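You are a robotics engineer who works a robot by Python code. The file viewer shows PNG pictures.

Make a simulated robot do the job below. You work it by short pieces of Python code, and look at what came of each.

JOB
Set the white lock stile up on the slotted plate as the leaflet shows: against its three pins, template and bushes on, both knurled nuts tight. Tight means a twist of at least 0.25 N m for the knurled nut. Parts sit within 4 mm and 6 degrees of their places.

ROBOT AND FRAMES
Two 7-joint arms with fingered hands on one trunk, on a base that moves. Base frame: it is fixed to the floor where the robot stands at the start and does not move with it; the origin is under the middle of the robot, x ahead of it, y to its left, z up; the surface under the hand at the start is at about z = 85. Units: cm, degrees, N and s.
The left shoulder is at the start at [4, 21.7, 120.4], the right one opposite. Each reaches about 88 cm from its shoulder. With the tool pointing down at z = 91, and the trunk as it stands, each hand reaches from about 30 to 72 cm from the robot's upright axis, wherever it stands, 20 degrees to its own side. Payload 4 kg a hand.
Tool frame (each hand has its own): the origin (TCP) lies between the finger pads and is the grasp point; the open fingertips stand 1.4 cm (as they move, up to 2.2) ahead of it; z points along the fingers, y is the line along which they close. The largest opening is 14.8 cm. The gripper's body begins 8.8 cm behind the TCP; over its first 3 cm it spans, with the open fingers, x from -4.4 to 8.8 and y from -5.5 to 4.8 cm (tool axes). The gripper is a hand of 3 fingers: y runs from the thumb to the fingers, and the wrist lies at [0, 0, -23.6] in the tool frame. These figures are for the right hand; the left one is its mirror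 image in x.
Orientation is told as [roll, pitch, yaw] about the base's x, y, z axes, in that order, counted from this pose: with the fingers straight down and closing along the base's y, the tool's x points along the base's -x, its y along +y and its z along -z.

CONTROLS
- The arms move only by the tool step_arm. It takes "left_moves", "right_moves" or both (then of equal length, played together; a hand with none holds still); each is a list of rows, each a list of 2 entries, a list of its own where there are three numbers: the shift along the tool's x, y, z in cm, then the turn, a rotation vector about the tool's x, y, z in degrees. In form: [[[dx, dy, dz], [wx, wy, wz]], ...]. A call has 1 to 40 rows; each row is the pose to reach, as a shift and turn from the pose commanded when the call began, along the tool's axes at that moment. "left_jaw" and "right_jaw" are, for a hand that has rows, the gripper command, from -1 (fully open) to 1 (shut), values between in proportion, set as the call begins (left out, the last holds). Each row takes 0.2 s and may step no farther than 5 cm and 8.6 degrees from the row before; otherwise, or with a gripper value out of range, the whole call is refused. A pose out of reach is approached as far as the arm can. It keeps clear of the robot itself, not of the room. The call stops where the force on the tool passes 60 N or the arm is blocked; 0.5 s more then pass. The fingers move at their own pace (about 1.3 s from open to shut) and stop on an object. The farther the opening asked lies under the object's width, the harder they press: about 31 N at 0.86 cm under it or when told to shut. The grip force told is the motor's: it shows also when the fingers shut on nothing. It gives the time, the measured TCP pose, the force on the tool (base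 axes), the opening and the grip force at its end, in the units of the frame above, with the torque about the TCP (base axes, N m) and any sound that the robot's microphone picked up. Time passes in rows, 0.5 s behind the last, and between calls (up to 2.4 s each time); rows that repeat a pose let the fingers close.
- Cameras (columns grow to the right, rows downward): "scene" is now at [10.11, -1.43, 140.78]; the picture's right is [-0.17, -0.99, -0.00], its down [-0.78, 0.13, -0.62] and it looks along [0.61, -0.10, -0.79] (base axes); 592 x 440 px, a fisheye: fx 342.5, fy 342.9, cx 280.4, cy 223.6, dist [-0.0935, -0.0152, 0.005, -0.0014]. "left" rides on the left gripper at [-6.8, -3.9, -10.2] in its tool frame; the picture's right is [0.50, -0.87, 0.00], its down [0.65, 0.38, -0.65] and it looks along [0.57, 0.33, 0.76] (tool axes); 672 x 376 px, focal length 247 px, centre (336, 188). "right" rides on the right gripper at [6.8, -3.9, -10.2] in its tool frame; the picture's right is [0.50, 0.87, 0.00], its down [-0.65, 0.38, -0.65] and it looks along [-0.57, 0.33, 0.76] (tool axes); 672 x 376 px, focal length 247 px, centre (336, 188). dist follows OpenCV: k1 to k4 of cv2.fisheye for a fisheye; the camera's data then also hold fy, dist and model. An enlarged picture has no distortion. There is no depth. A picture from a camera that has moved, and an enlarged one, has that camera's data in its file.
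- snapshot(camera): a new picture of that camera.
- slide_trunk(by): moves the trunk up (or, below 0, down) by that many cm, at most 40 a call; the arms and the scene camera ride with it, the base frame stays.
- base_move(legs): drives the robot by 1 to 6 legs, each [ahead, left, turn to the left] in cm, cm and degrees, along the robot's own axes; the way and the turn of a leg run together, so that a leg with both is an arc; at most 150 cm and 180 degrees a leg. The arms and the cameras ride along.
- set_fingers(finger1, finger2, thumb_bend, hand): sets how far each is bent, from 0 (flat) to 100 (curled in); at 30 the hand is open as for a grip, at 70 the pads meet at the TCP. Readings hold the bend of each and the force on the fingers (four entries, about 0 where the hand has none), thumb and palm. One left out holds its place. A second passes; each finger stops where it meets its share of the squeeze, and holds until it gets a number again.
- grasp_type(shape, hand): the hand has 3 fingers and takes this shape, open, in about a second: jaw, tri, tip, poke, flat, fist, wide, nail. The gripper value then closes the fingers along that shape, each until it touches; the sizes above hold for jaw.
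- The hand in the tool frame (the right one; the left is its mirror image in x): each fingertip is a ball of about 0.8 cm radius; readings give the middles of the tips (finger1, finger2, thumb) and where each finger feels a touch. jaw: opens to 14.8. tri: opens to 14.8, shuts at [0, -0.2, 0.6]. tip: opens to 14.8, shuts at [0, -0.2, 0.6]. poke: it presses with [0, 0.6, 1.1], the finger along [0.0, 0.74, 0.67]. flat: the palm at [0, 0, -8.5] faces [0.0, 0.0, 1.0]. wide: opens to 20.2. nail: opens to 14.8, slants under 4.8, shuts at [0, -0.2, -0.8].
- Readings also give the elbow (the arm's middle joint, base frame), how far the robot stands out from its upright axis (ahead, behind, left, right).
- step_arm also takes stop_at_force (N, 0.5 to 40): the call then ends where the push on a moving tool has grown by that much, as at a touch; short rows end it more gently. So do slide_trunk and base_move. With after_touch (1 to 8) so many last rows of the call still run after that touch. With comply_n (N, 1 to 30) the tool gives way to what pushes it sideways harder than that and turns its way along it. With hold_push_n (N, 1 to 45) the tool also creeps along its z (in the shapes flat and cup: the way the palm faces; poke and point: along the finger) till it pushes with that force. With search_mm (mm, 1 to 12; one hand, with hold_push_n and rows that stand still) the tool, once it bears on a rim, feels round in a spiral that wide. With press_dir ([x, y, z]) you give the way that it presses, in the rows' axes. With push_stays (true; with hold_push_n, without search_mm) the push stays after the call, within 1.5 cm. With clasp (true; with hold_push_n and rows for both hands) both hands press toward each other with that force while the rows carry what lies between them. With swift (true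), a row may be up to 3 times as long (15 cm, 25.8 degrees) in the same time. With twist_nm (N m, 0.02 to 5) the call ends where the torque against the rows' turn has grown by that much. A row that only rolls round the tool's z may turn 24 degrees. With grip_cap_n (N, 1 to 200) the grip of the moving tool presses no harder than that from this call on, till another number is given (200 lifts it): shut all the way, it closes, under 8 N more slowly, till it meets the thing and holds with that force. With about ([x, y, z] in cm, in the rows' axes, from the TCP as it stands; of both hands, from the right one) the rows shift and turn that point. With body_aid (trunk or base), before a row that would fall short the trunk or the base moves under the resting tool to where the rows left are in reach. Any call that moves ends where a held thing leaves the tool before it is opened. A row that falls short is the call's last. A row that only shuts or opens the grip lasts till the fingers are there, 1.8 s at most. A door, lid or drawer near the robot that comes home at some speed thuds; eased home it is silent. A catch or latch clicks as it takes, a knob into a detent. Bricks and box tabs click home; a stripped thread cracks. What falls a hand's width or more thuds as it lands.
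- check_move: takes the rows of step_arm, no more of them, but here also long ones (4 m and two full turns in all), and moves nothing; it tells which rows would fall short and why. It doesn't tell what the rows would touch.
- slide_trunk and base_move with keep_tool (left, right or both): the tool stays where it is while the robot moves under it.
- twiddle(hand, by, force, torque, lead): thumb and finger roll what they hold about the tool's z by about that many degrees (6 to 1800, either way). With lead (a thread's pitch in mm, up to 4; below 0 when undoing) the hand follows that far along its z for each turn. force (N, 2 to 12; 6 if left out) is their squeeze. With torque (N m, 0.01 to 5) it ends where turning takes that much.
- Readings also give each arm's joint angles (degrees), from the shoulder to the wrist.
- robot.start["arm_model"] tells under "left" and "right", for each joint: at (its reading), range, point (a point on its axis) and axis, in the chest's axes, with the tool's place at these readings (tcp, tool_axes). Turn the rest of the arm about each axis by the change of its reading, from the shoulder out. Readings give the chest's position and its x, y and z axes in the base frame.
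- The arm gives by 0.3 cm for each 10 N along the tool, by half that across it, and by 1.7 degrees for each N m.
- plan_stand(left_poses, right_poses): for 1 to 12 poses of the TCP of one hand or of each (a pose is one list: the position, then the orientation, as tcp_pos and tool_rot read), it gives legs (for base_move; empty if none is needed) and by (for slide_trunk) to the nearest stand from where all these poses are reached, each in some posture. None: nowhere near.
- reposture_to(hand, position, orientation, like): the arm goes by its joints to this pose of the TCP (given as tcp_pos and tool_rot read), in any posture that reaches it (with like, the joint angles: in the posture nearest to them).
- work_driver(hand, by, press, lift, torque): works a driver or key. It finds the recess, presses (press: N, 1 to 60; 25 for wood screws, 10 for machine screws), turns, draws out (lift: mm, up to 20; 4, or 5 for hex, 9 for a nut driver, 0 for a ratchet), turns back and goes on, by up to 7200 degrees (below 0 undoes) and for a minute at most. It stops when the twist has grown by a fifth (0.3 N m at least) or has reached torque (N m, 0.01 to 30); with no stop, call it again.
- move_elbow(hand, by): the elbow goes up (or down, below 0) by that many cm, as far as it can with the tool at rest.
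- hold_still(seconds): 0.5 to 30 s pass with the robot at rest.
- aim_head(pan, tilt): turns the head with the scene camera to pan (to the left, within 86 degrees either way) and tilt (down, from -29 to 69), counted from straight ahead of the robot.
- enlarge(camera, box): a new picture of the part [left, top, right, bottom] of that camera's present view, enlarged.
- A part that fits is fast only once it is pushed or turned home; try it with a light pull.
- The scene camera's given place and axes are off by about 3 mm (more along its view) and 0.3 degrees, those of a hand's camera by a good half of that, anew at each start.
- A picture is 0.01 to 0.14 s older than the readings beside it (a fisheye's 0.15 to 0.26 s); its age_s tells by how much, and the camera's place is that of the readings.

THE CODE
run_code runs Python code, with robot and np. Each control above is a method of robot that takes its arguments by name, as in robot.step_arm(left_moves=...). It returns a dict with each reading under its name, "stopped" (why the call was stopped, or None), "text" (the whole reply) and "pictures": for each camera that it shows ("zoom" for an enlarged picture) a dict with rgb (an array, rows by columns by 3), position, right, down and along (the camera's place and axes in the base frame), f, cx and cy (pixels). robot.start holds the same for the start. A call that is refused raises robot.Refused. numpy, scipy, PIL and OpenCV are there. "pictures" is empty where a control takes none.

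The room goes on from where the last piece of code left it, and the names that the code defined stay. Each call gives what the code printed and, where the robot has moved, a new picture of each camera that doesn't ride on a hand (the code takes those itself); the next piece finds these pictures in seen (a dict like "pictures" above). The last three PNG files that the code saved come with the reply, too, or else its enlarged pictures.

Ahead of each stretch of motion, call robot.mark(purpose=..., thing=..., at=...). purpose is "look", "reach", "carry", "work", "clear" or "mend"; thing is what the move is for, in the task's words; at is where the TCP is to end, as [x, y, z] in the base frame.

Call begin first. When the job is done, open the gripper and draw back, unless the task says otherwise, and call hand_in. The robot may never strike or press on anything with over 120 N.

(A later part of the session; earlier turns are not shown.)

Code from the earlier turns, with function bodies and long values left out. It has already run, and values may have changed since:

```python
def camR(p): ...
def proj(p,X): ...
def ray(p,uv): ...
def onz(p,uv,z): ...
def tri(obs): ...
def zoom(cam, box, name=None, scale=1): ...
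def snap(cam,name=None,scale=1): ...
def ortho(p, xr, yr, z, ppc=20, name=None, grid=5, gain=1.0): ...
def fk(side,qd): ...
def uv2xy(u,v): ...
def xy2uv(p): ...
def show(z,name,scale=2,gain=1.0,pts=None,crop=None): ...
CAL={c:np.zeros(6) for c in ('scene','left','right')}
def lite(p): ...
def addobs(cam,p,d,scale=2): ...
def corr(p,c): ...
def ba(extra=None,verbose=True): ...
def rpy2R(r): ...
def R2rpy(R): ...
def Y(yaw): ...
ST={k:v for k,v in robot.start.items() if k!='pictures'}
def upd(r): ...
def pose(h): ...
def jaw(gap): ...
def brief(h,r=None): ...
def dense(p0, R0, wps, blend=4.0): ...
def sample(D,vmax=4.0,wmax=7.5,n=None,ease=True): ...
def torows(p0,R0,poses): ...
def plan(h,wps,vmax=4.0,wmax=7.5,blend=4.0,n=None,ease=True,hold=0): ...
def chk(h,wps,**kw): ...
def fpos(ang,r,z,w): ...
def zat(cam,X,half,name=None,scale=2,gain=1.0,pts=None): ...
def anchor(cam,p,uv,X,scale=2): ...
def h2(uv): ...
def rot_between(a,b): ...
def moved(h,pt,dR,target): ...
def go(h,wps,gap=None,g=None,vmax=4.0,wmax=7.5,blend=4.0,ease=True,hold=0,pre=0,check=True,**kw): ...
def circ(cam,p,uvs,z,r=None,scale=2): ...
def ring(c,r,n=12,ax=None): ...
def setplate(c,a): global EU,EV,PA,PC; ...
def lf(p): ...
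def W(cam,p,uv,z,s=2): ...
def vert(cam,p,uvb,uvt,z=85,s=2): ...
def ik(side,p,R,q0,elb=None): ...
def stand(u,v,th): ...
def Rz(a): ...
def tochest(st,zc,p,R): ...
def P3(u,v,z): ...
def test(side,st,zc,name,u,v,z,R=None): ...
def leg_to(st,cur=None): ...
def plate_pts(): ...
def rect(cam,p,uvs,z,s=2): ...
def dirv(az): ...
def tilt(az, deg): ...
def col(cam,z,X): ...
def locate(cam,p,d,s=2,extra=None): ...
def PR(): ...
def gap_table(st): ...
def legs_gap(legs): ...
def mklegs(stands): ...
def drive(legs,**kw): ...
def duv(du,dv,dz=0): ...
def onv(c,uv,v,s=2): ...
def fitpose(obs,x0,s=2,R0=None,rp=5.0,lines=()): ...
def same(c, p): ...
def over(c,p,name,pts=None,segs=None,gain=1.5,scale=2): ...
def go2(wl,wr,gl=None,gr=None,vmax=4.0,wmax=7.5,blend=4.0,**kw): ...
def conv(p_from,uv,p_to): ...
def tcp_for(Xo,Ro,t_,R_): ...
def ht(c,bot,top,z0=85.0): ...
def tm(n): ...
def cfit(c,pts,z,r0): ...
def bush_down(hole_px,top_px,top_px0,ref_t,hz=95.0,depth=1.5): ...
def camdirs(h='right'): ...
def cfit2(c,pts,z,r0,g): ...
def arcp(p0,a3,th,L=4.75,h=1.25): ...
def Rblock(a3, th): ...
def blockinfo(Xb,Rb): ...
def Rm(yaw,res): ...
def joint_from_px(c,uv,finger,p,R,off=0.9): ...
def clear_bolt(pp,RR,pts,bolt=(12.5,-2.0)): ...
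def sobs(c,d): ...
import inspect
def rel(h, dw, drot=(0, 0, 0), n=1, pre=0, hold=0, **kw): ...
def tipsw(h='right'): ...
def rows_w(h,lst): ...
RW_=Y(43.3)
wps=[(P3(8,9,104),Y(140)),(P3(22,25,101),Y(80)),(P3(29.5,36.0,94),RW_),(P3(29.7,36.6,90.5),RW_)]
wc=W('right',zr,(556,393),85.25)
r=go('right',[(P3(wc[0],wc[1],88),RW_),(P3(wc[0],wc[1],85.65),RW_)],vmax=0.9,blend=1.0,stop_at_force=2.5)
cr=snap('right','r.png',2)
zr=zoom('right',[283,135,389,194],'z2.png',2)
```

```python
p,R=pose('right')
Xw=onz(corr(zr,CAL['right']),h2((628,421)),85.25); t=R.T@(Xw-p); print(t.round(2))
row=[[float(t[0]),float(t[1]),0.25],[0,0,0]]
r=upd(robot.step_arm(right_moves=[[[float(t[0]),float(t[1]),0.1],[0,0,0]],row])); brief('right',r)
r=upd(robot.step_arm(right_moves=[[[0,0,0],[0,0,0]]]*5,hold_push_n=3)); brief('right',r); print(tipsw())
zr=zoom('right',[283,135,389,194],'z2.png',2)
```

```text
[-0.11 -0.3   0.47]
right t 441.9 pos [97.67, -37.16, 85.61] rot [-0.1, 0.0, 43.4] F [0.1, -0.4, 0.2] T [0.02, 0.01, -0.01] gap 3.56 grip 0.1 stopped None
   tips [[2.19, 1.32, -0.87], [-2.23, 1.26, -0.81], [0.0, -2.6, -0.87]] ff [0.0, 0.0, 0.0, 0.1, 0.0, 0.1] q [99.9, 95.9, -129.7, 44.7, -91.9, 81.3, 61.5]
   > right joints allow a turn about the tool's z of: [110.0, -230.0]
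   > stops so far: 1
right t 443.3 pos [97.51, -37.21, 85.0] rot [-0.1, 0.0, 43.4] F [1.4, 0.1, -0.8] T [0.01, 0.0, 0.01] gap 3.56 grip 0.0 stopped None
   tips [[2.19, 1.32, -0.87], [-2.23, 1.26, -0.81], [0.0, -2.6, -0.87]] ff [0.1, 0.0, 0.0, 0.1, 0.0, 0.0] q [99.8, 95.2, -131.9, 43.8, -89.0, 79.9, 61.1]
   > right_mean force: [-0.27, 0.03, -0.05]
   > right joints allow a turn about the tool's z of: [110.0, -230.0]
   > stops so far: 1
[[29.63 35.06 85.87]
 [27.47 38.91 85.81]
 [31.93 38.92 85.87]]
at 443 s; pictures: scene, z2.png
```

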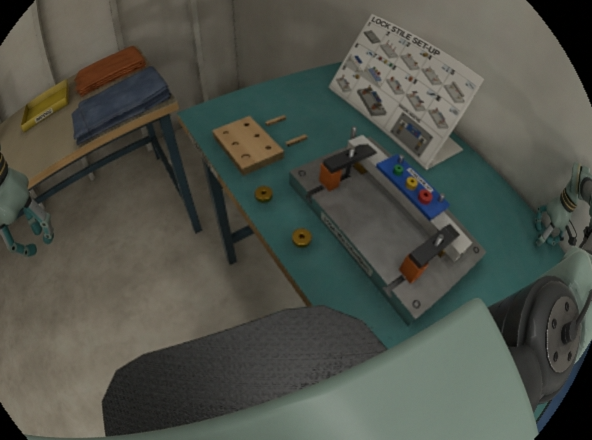

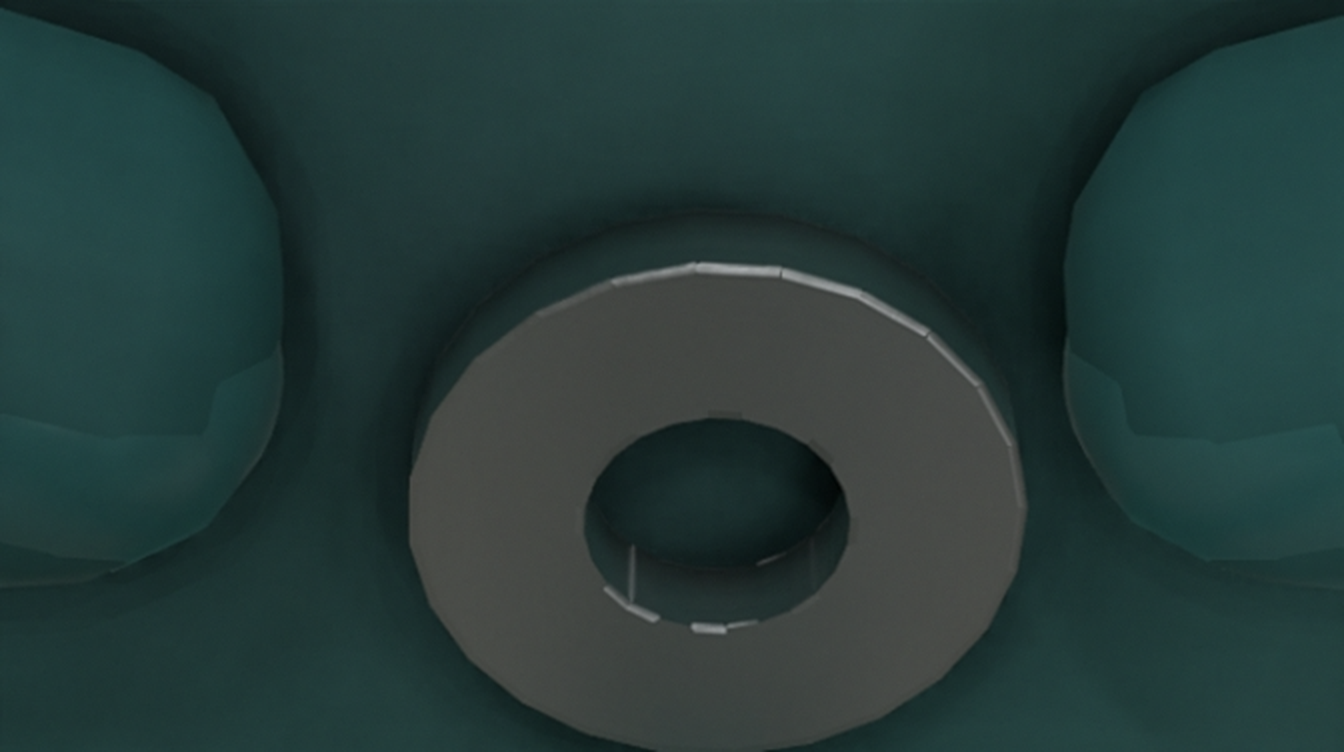

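```python
d=0.14*np.array([0.5,0.87,0])
r=upd(robot.step_arm(right_moves=[[d.tolist(),[0,0,0]]]*5,hold_push_n=3)); brief('right',r); print(tipsw())
zr=zoom('right',[283,140,389,199],'z2.png',2)
```

```text
right t 444.4 pos [97.54, -37.17, 84.99] rot [-0.1, -0.1, 43.4] F [1.2, 0.2, 2.1] T [-0.02, 0.01, -0.01] gap 3.63 grip 0.0 stopped None
   tips [[2.19, 1.32, -0.87], [-2.23, 1.26, -0.81], [0.0, -2.6, -0.87]] ff [0.4, 0.8, 0.0, 0.1, 1.2, 0.0] q [99.7, 95.2, -132.2, 44.1, -88.7, 79.5, 61.4]
   > right_mean force: [0.89, -0.51, 2.17]
   > right_touch: [[1.79, 1.18, -0.08], [-1.68, 1.22, -0.03], [-0.01, -2.59, -0.02]]
   > right joints allow a turn about the tool's z of: [110.0, -230.0]
   > stops so far: 1
[[29.6  35.1  85.85]
 [27.44 38.95 85.8 ]
 [31.9  38.96 85.86]]
at 444 s; pictures: scene, z2.png
```

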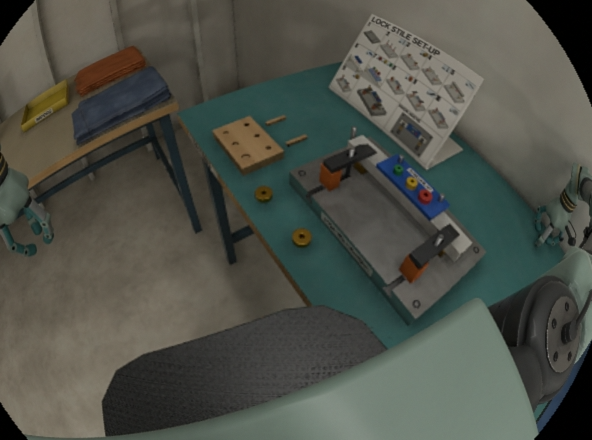

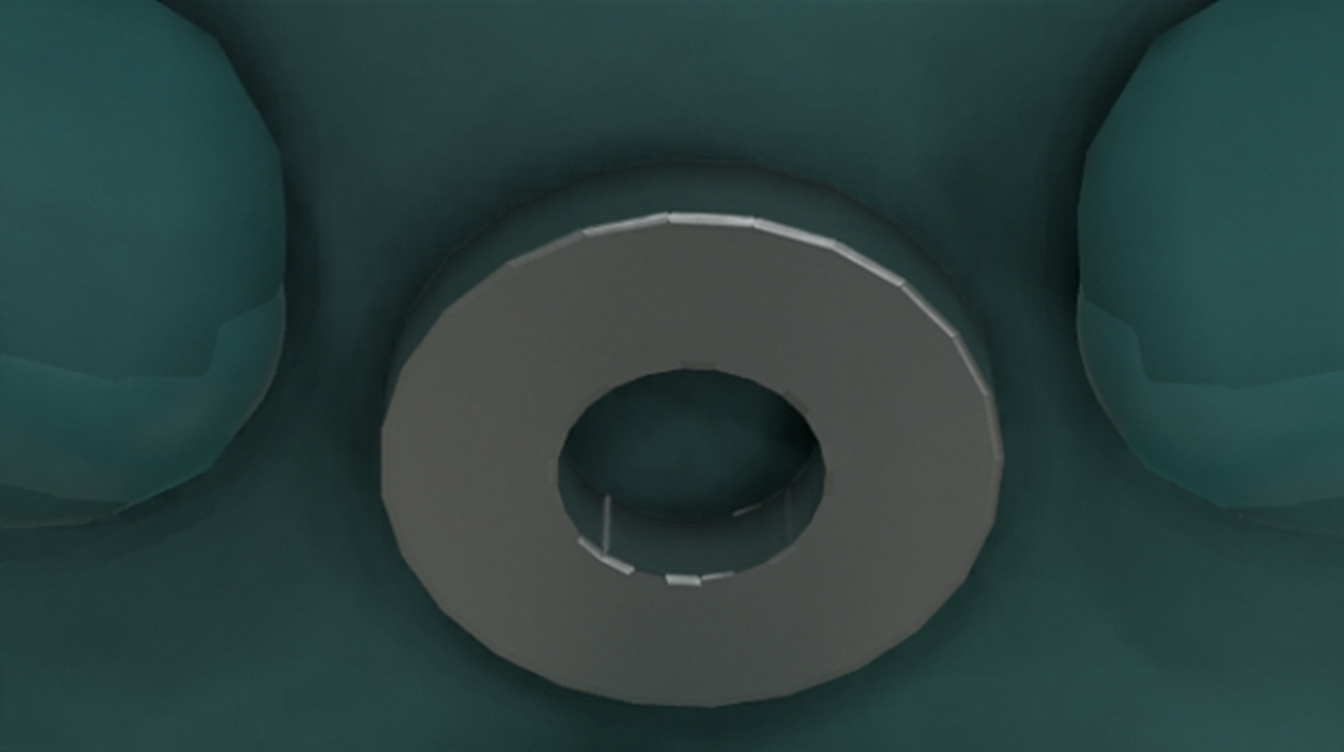

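```python
r=upd(robot.step_arm(right_moves=[[[0,0,0],[0,0,0]]]*4,right_jaw=1,grip_cap_n=5,hold_push_n=3)); brief('right',r); print(tipsw())
zr=zoom('right',[283,140,389,199],'z2.png',2)
cr=snap('right','r.png',2)
```

```text
right t 445.8 pos [97.55, -37.2, 84.85] rot [-0.1, 0.0, 43.4] F [-0.2, -0.7, 1.6] T [-0.03, 0.0, 0.02] gap 2.05 grip 5.2 stopped None
   tips [[1.51, 1.0, -0.8], [-1.52, 0.8, -0.87], [0.0, -1.82, -0.92]] ff [4.5, 3.8, 0.1, 0.0, 3.1, 0.1] q [99.7, 95.2, -132.2, 44.1, -88.6, 79.5, 61.4]
   > right_mean force: [-0.2, 0.01, 3.22]
   > right_touch: [[1.05, 0.7, -0.48], [-0.83, 0.74, -0.4], [-0.03, -1.34, -0.5]]
   > right joints allow a turn about the tool's z of: [110.0, -230.0]
   > stops so far: 1
[[29.57 35.85 85.65]
 [28.22 38.57 85.72]
 [31.25 38.57 85.77]]
at 446 s; pictures: scene, z2.png, r.png
```

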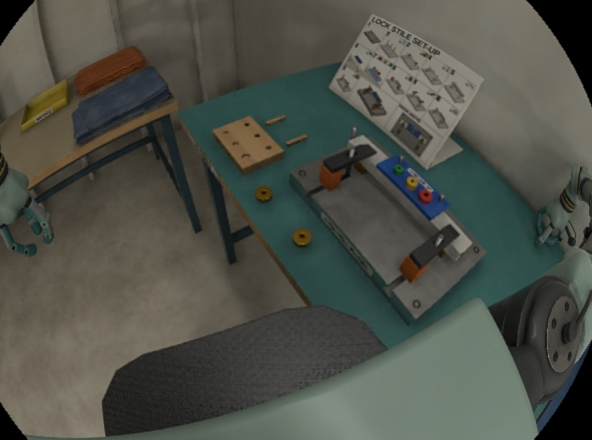

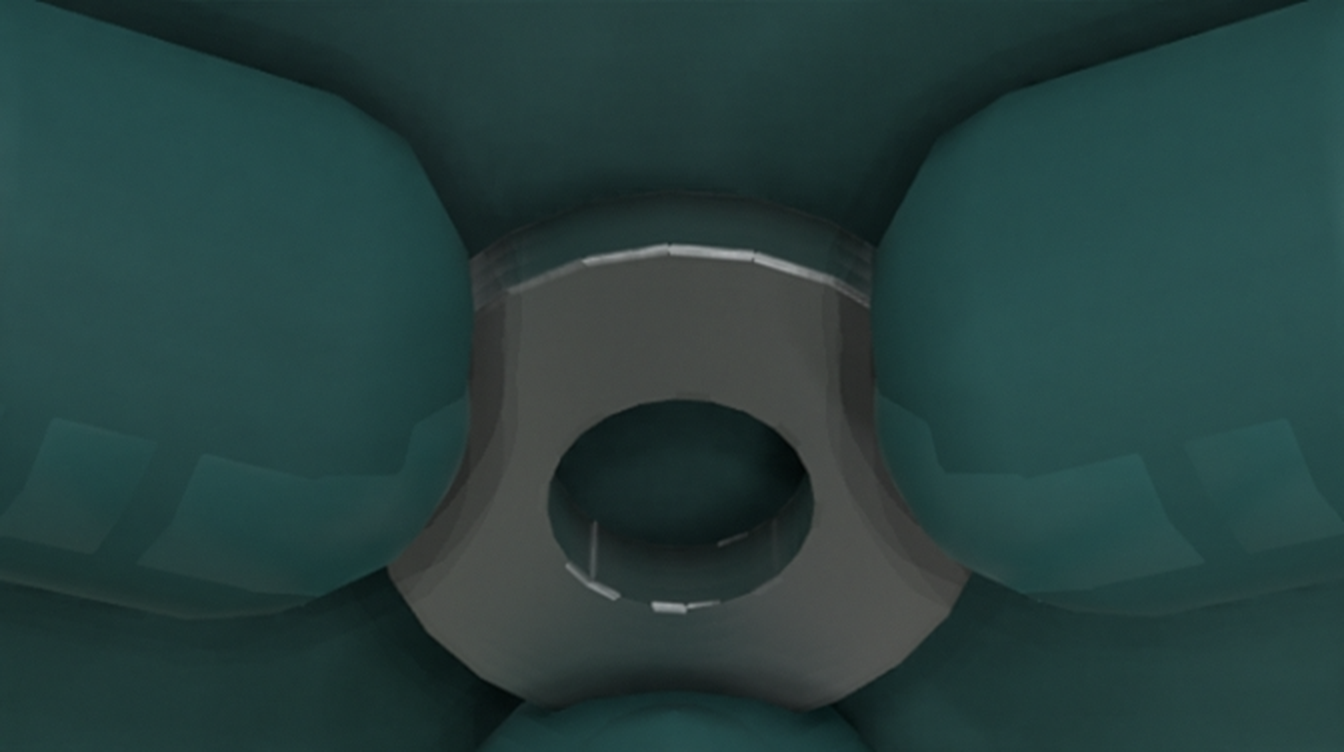

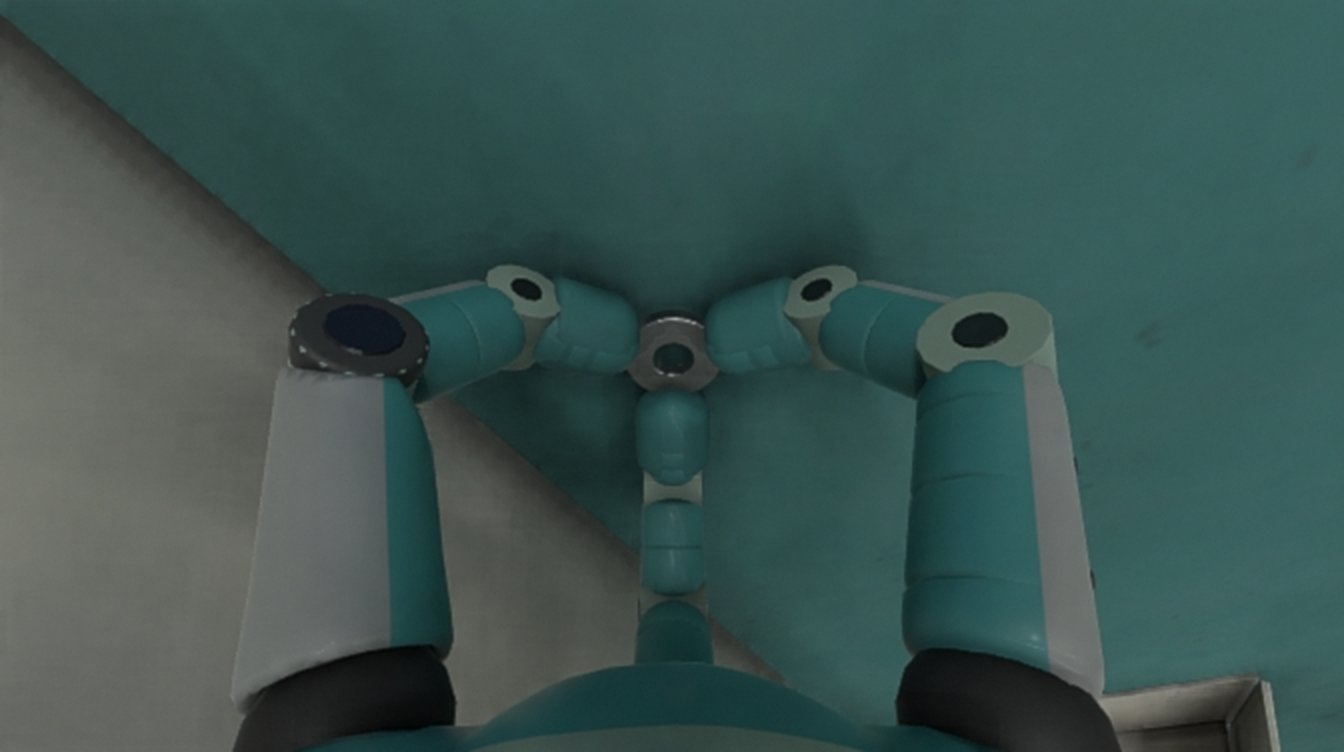

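```python
robot.mark(purpose='carry',thing='washer',at=[round(float(x),1) for x in P3(-12.5,-2,95.5)])
r=rel('right',(0,0,3.2),n=4)
zr=zoom('right',[283,140,389,199],'z2.png',2)
cr=snap('right','r.png',2)
```

```text
right t 447.1 pos [97.54, -37.21, 88.12] rot [-0.1, 0.0, 43.4] F [0.0, -0.7, -0.5] T [0.0, 0.01, -0.02] gap 1.99 grip 4.9 stopped None
   tips [[1.49, 0.78, -0.76], [-1.52, 0.8, -0.87], [0.0, -1.82, -0.92]] ff [3.6, 3.0, 0.0, 0.0, 2.5, 0.0] q [96.6, 98.0, -118.3, 47.3, -101.1, 87.3, 61.6]
   > right_touch: [[0.86, 0.73, -0.19], [-0.85, 0.78, -0.17], [-0.1, -1.32, -0.19]]
   > right joints allow a turn about the tool's z of: [110.0, -230.0]
   > stops so far: 1
   uv [29.686 37.646]
at 447 s; pictures: scene, z2.png, r.png
```

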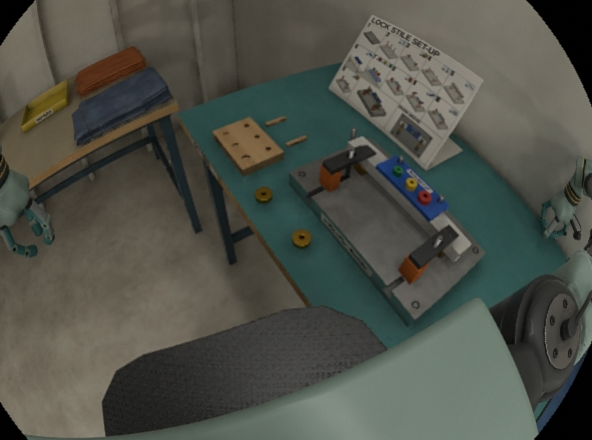

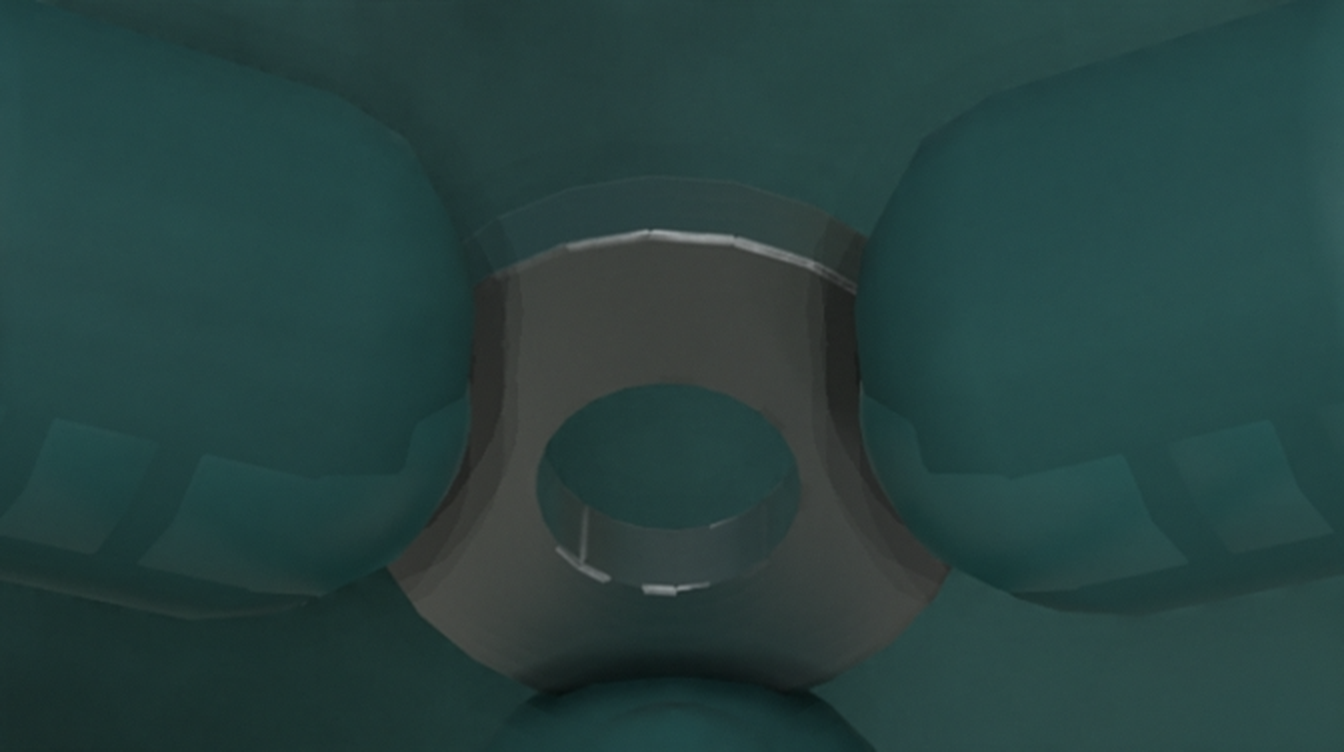

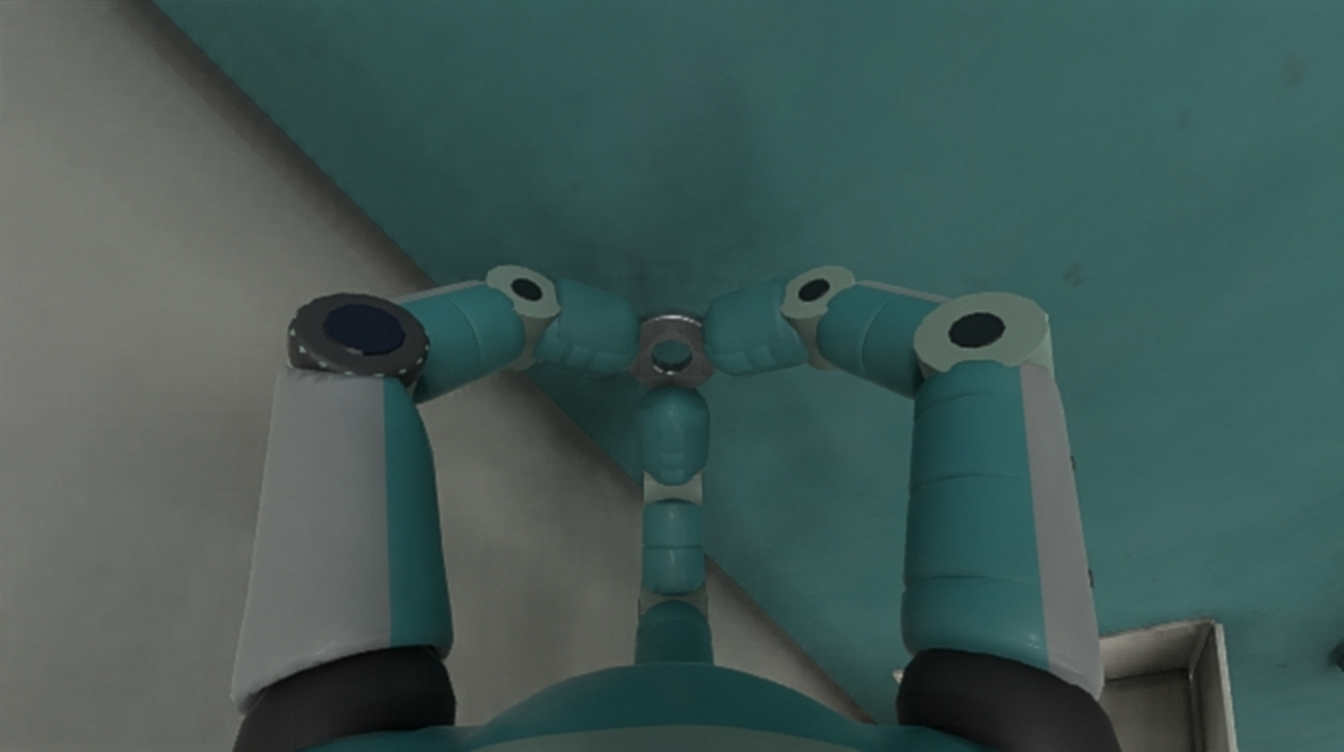

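```python
RB_=Y(146.3)
wps=[(P3(28,34,94),Y(48)),(P3(8,11,102),Y(100)),(P3(-12.0,-1.5,101),RB_),(P3(-12.6,-2.05,98.0),RB_)]
r=go('right',wps,vmax=3.2,wmax=7.0)
zr=zoom('right',[283,135,389,194],'z2.png',2)
cr=snap('right','r.png',2)
zs=zat('scene',P3(-12.6,-2,97),16,'z1.png',2,1.6)
```

```text
right t 453.0 pos [49.09, -5.14, 97.93] rot [-0.1, 0.1, 146.2] F [-0.4, -0.8, 0.4] T [0.0, -0.03, 0.02] gap 2.05 grip 3.6 stopped None
   tips [[1.53, 0.85, -0.92], [-1.41, 0.74, -0.94], [0.0, -1.82, -0.92]] ff [1.9, 1.9, 0.0, 0.0, 2.4, 0.1] q [86.3, 55.9, -82.3, 96.1, -130.8, 116.5, 38.0]
   > right_touch: [[1.05, 0.64, -0.21], [-0.8, 0.82, -0.2], [-0.07, -1.27, -0.25]]
   > right joints allow a turn about the tool's z of: [150.0, -220.0]
   > stops so far: 1
at 453 s; pictures: scene, z2.png, r.png, z1.png
```

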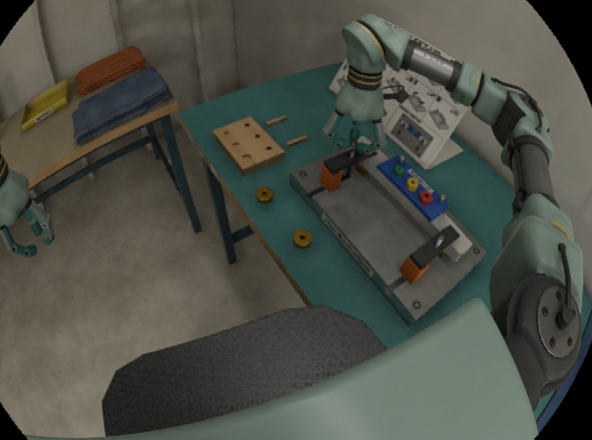

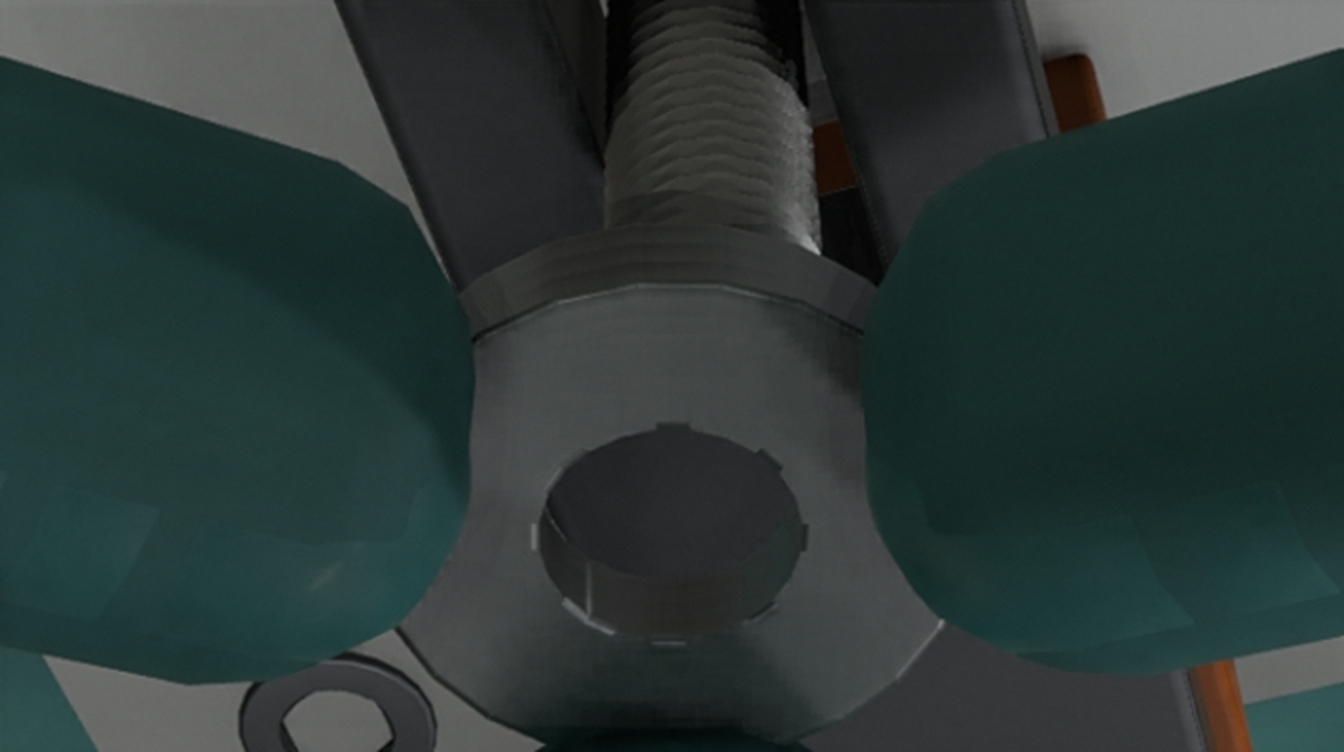

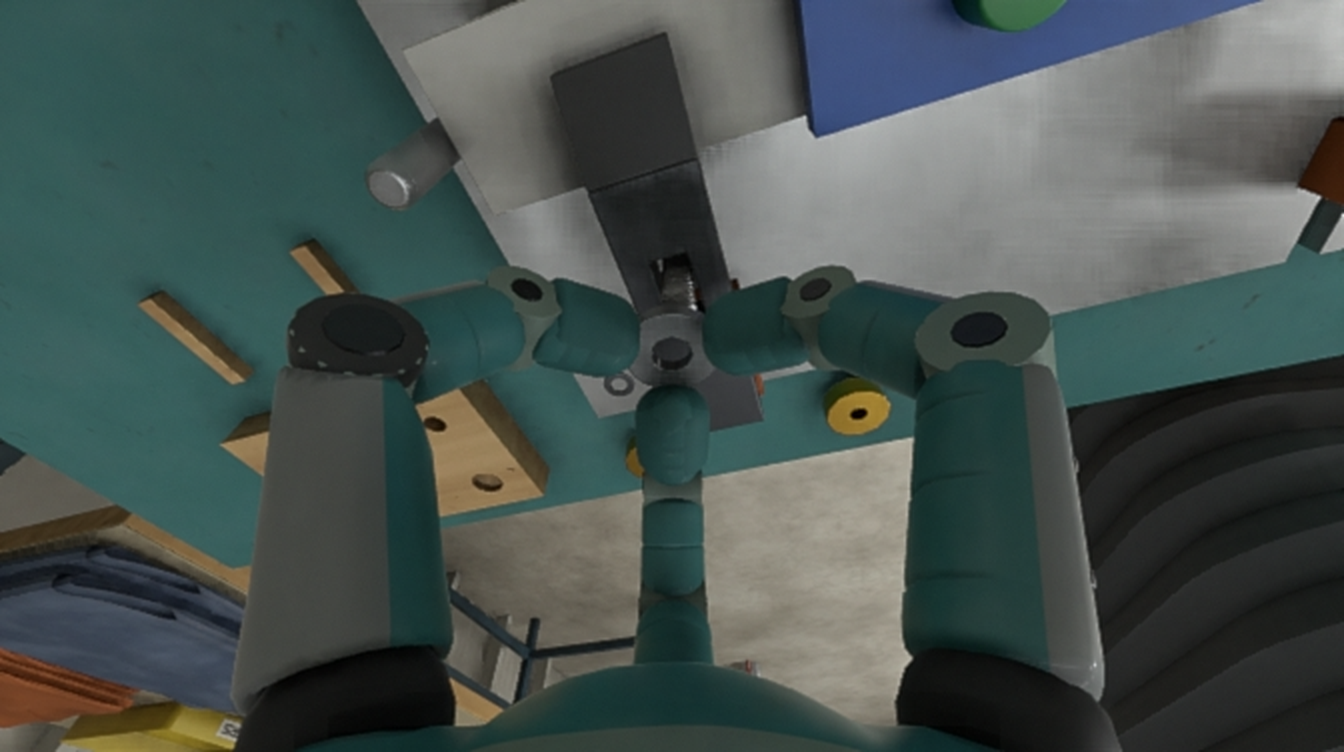

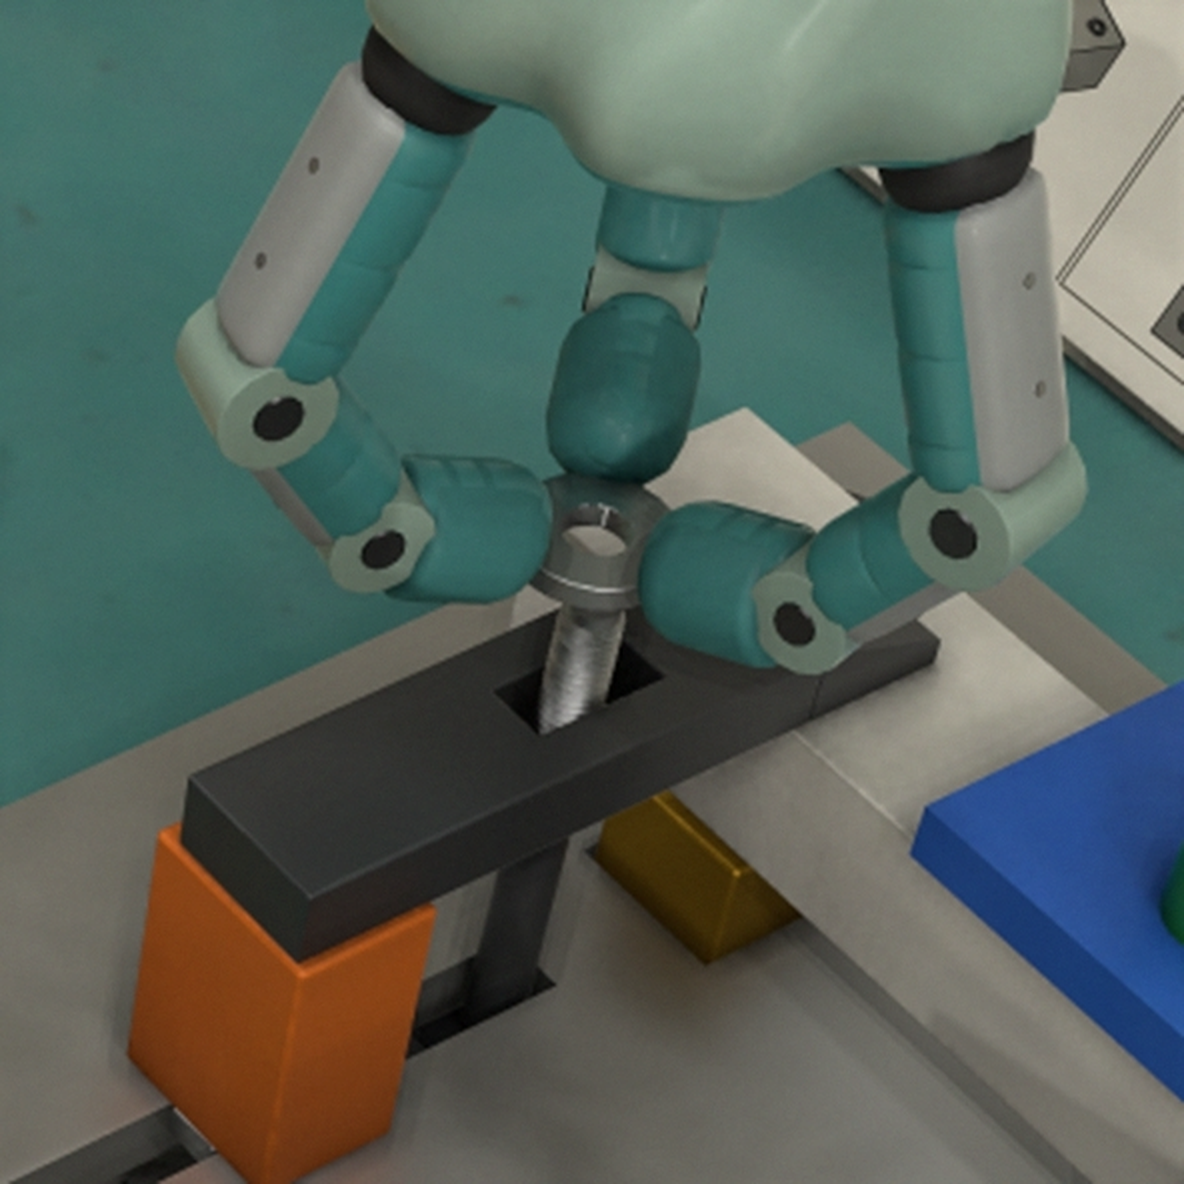

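```python
def bear(c,q):
    o,d=ray(c,h2(q)); d=d[:2]/np.linalg.norm(d[:2]); return o[:2],np.array([-d[1],d[0]])
def cross2(*obs):
    A=[];b=[]
    for c,q in obs:
        o,n=bear(c,q); A.append(n); b.append(n@o)
    return np.linalg.lstsq(np.array(A),np.array(b),rcond=None)[0]
chz=corr(zr,CAL['right']); csz=corr(zs,CAL['scene'])
B=cross2((chz,(711,215)),(csz,(594.5,614))); B2=cross2((chz,(705,30)),(csz,(574,700))); Wc=cross2((chz,(671,534)),(csz,(596,531)))
print(xy2uv(B),xy2uv(B2),xy2uv(Wc),xy2uv(ST['right_tcp_pos']))
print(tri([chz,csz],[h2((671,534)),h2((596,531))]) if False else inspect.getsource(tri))
```

```text
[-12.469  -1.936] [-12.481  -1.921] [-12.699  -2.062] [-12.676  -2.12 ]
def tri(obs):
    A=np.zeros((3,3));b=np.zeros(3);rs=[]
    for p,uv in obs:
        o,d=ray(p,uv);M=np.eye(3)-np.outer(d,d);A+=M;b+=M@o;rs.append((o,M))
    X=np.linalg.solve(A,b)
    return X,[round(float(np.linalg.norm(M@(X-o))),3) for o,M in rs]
at 453 s; pictures: none, as the robot has not moved
```

```python
print(tri([(chz,h2((671,534))),(csz,h2((596,531)))]))
r=rel('right',(0.23,0.125,-0.7),n=3,g=1,grip_cap_n=6)
zr=zoom('right',[283,135,389,194],'z2.png',2)
zs=zat('scene',P3(-12.5,-2,97),9,'z1.png',2,1.8)
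```

```text
(array([49.208, -5.076, 98.178]), [0.046, 0.046])
right t 454.1 pos [49.42, -5.17, 97.27] rot [-0.1, 0.1, 146.1] F [0.4, 0.0, -0.6] T [0.02, 0.03, 0.02] gap 1.96 grip 4.8 stopped None
   tips [[1.46, 0.83, -0.82], [-1.37, 0.63, -0.89], [0.0, -1.82, -0.92]] ff [3.3, 2.1, 0.1, 0.0, 2.7, 0.0] q [85.2, 56.3, -82.1, 96.4, -130.9, 115.5, 38.5]
   > right_touch: [[1.02, 0.77, -0.11], [-0.92, 0.68, -0.09], [-0.1, -1.33, -0.19]]
   > right joints allow a turn about the tool's z of: [150.0, -220.0]
   > stops so far: 1
   uv [-12.571  -1.806]
at 454 s; pictures: scene, z2.png, z1.png
```

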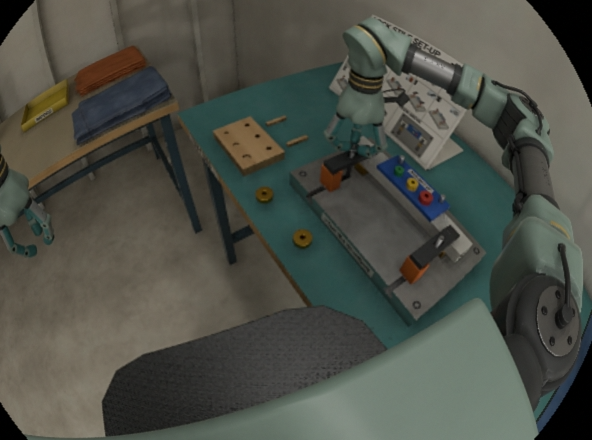

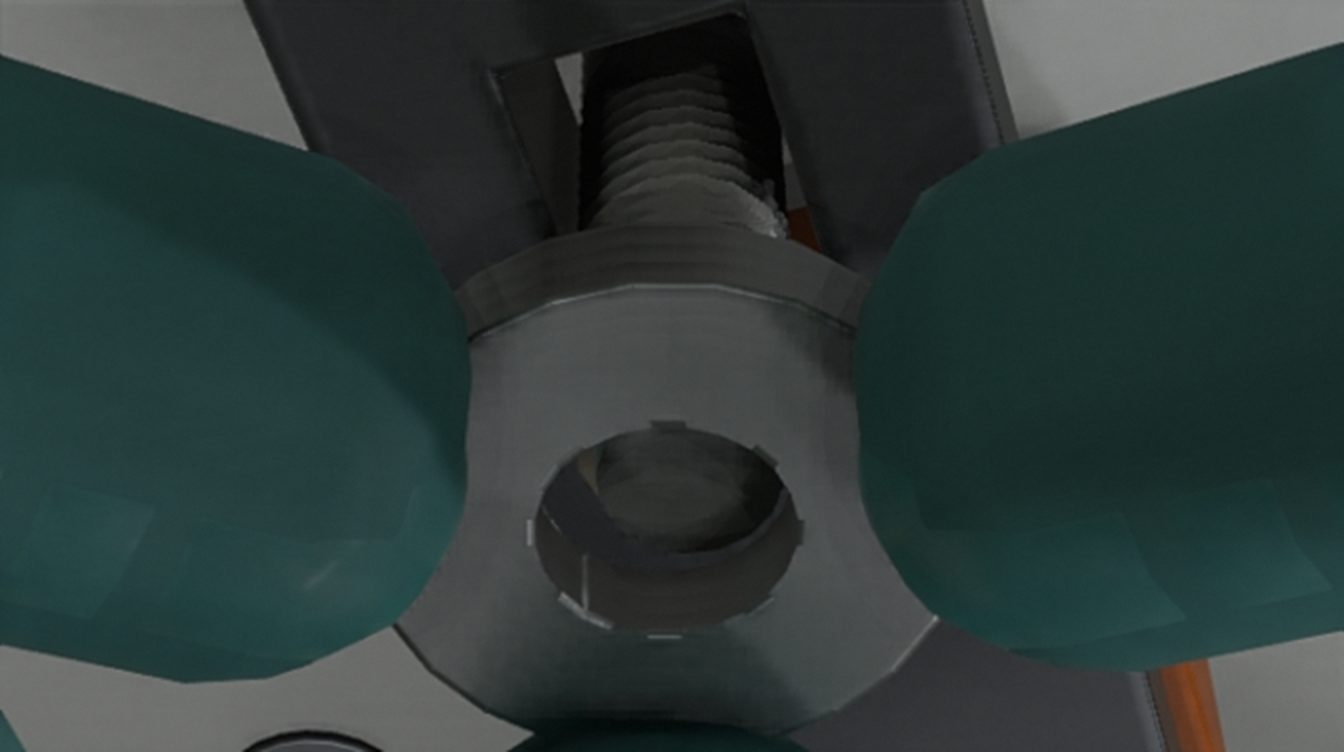

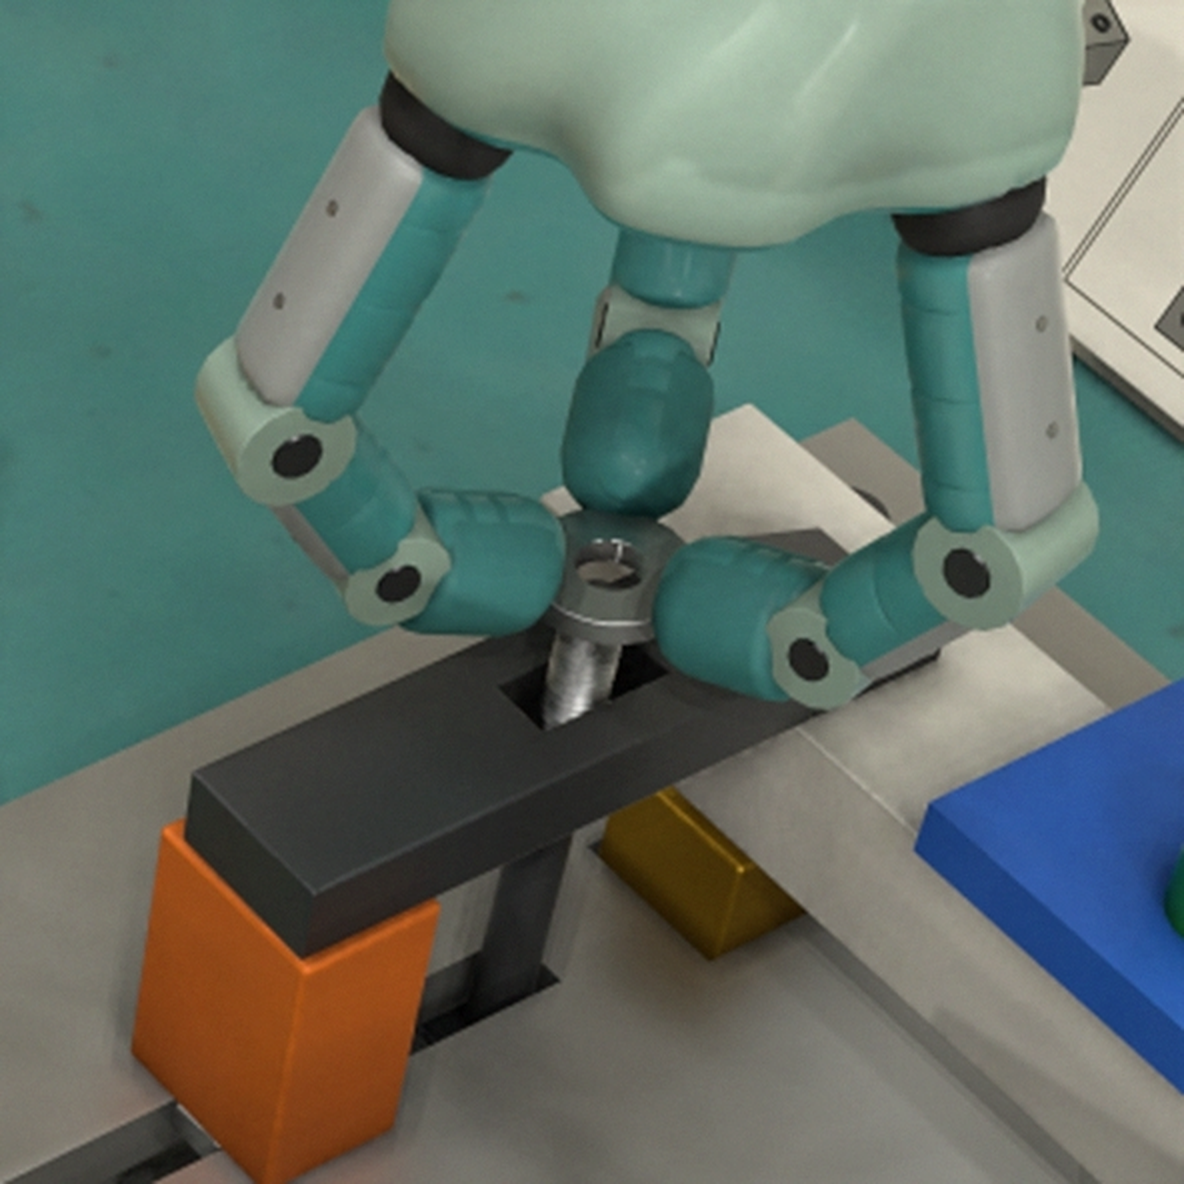

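```python
lst=[((0.08,-0.085,-0.08),(0,0,0))]+[((0.08,-0.085,-d),(0,0,0)) for d in (0.25,0.45,0.65,0.9,1.2,1.5,1.75)]
r=upd(robot.step_arm(right_moves=rows_w('right',lst),stop_at_force=1.5)); brief('right',r)
zr=zoom('right',[283,140,389,199],'z2.png',2)
zs=zat('scene',P3(-12.5,-2,96),16,'z1.png',2,1.8)
```

```text
right t 456.6 pos [49.19, -5.41, 95.66] rot [0.0, 0.1, 146.1] F [0.6, 0.6, 1.2] T [0.02, -0.01, -0.02] gap 1.97 grip 6.5 stopped stopped in row 8 (right hand): the force on the tool changed by as much as was asked; the commanded pose now lies on the row's line, as far along as the tool got
   tips [[1.46, 0.83, -0.82], [-1.37, 0.63, -0.89], [-0.01, -1.93, -0.92]] ff [4.5, 3.4, 0.0, 0.0, 3.0, 0.0] q [82.9, 56.3, -81.8, 96.6, -131.2, 113.4, 39.7]
   > right_touch: [[1.06, 0.62, -0.13], [-1.0, 0.42, -0.2], [-0.12, -1.41, -0.2]]
   > right joints allow a turn about the tool's z of: [150.0, -220.0]
   > stops so far: 1
   > stopped in row 8 (right hand): the force on the tool changed by as much as was asked; the commanded pose now lies on the row's line, as far along as the tool got
at 457 s; pictures: scene, z2.png, z1.png
```

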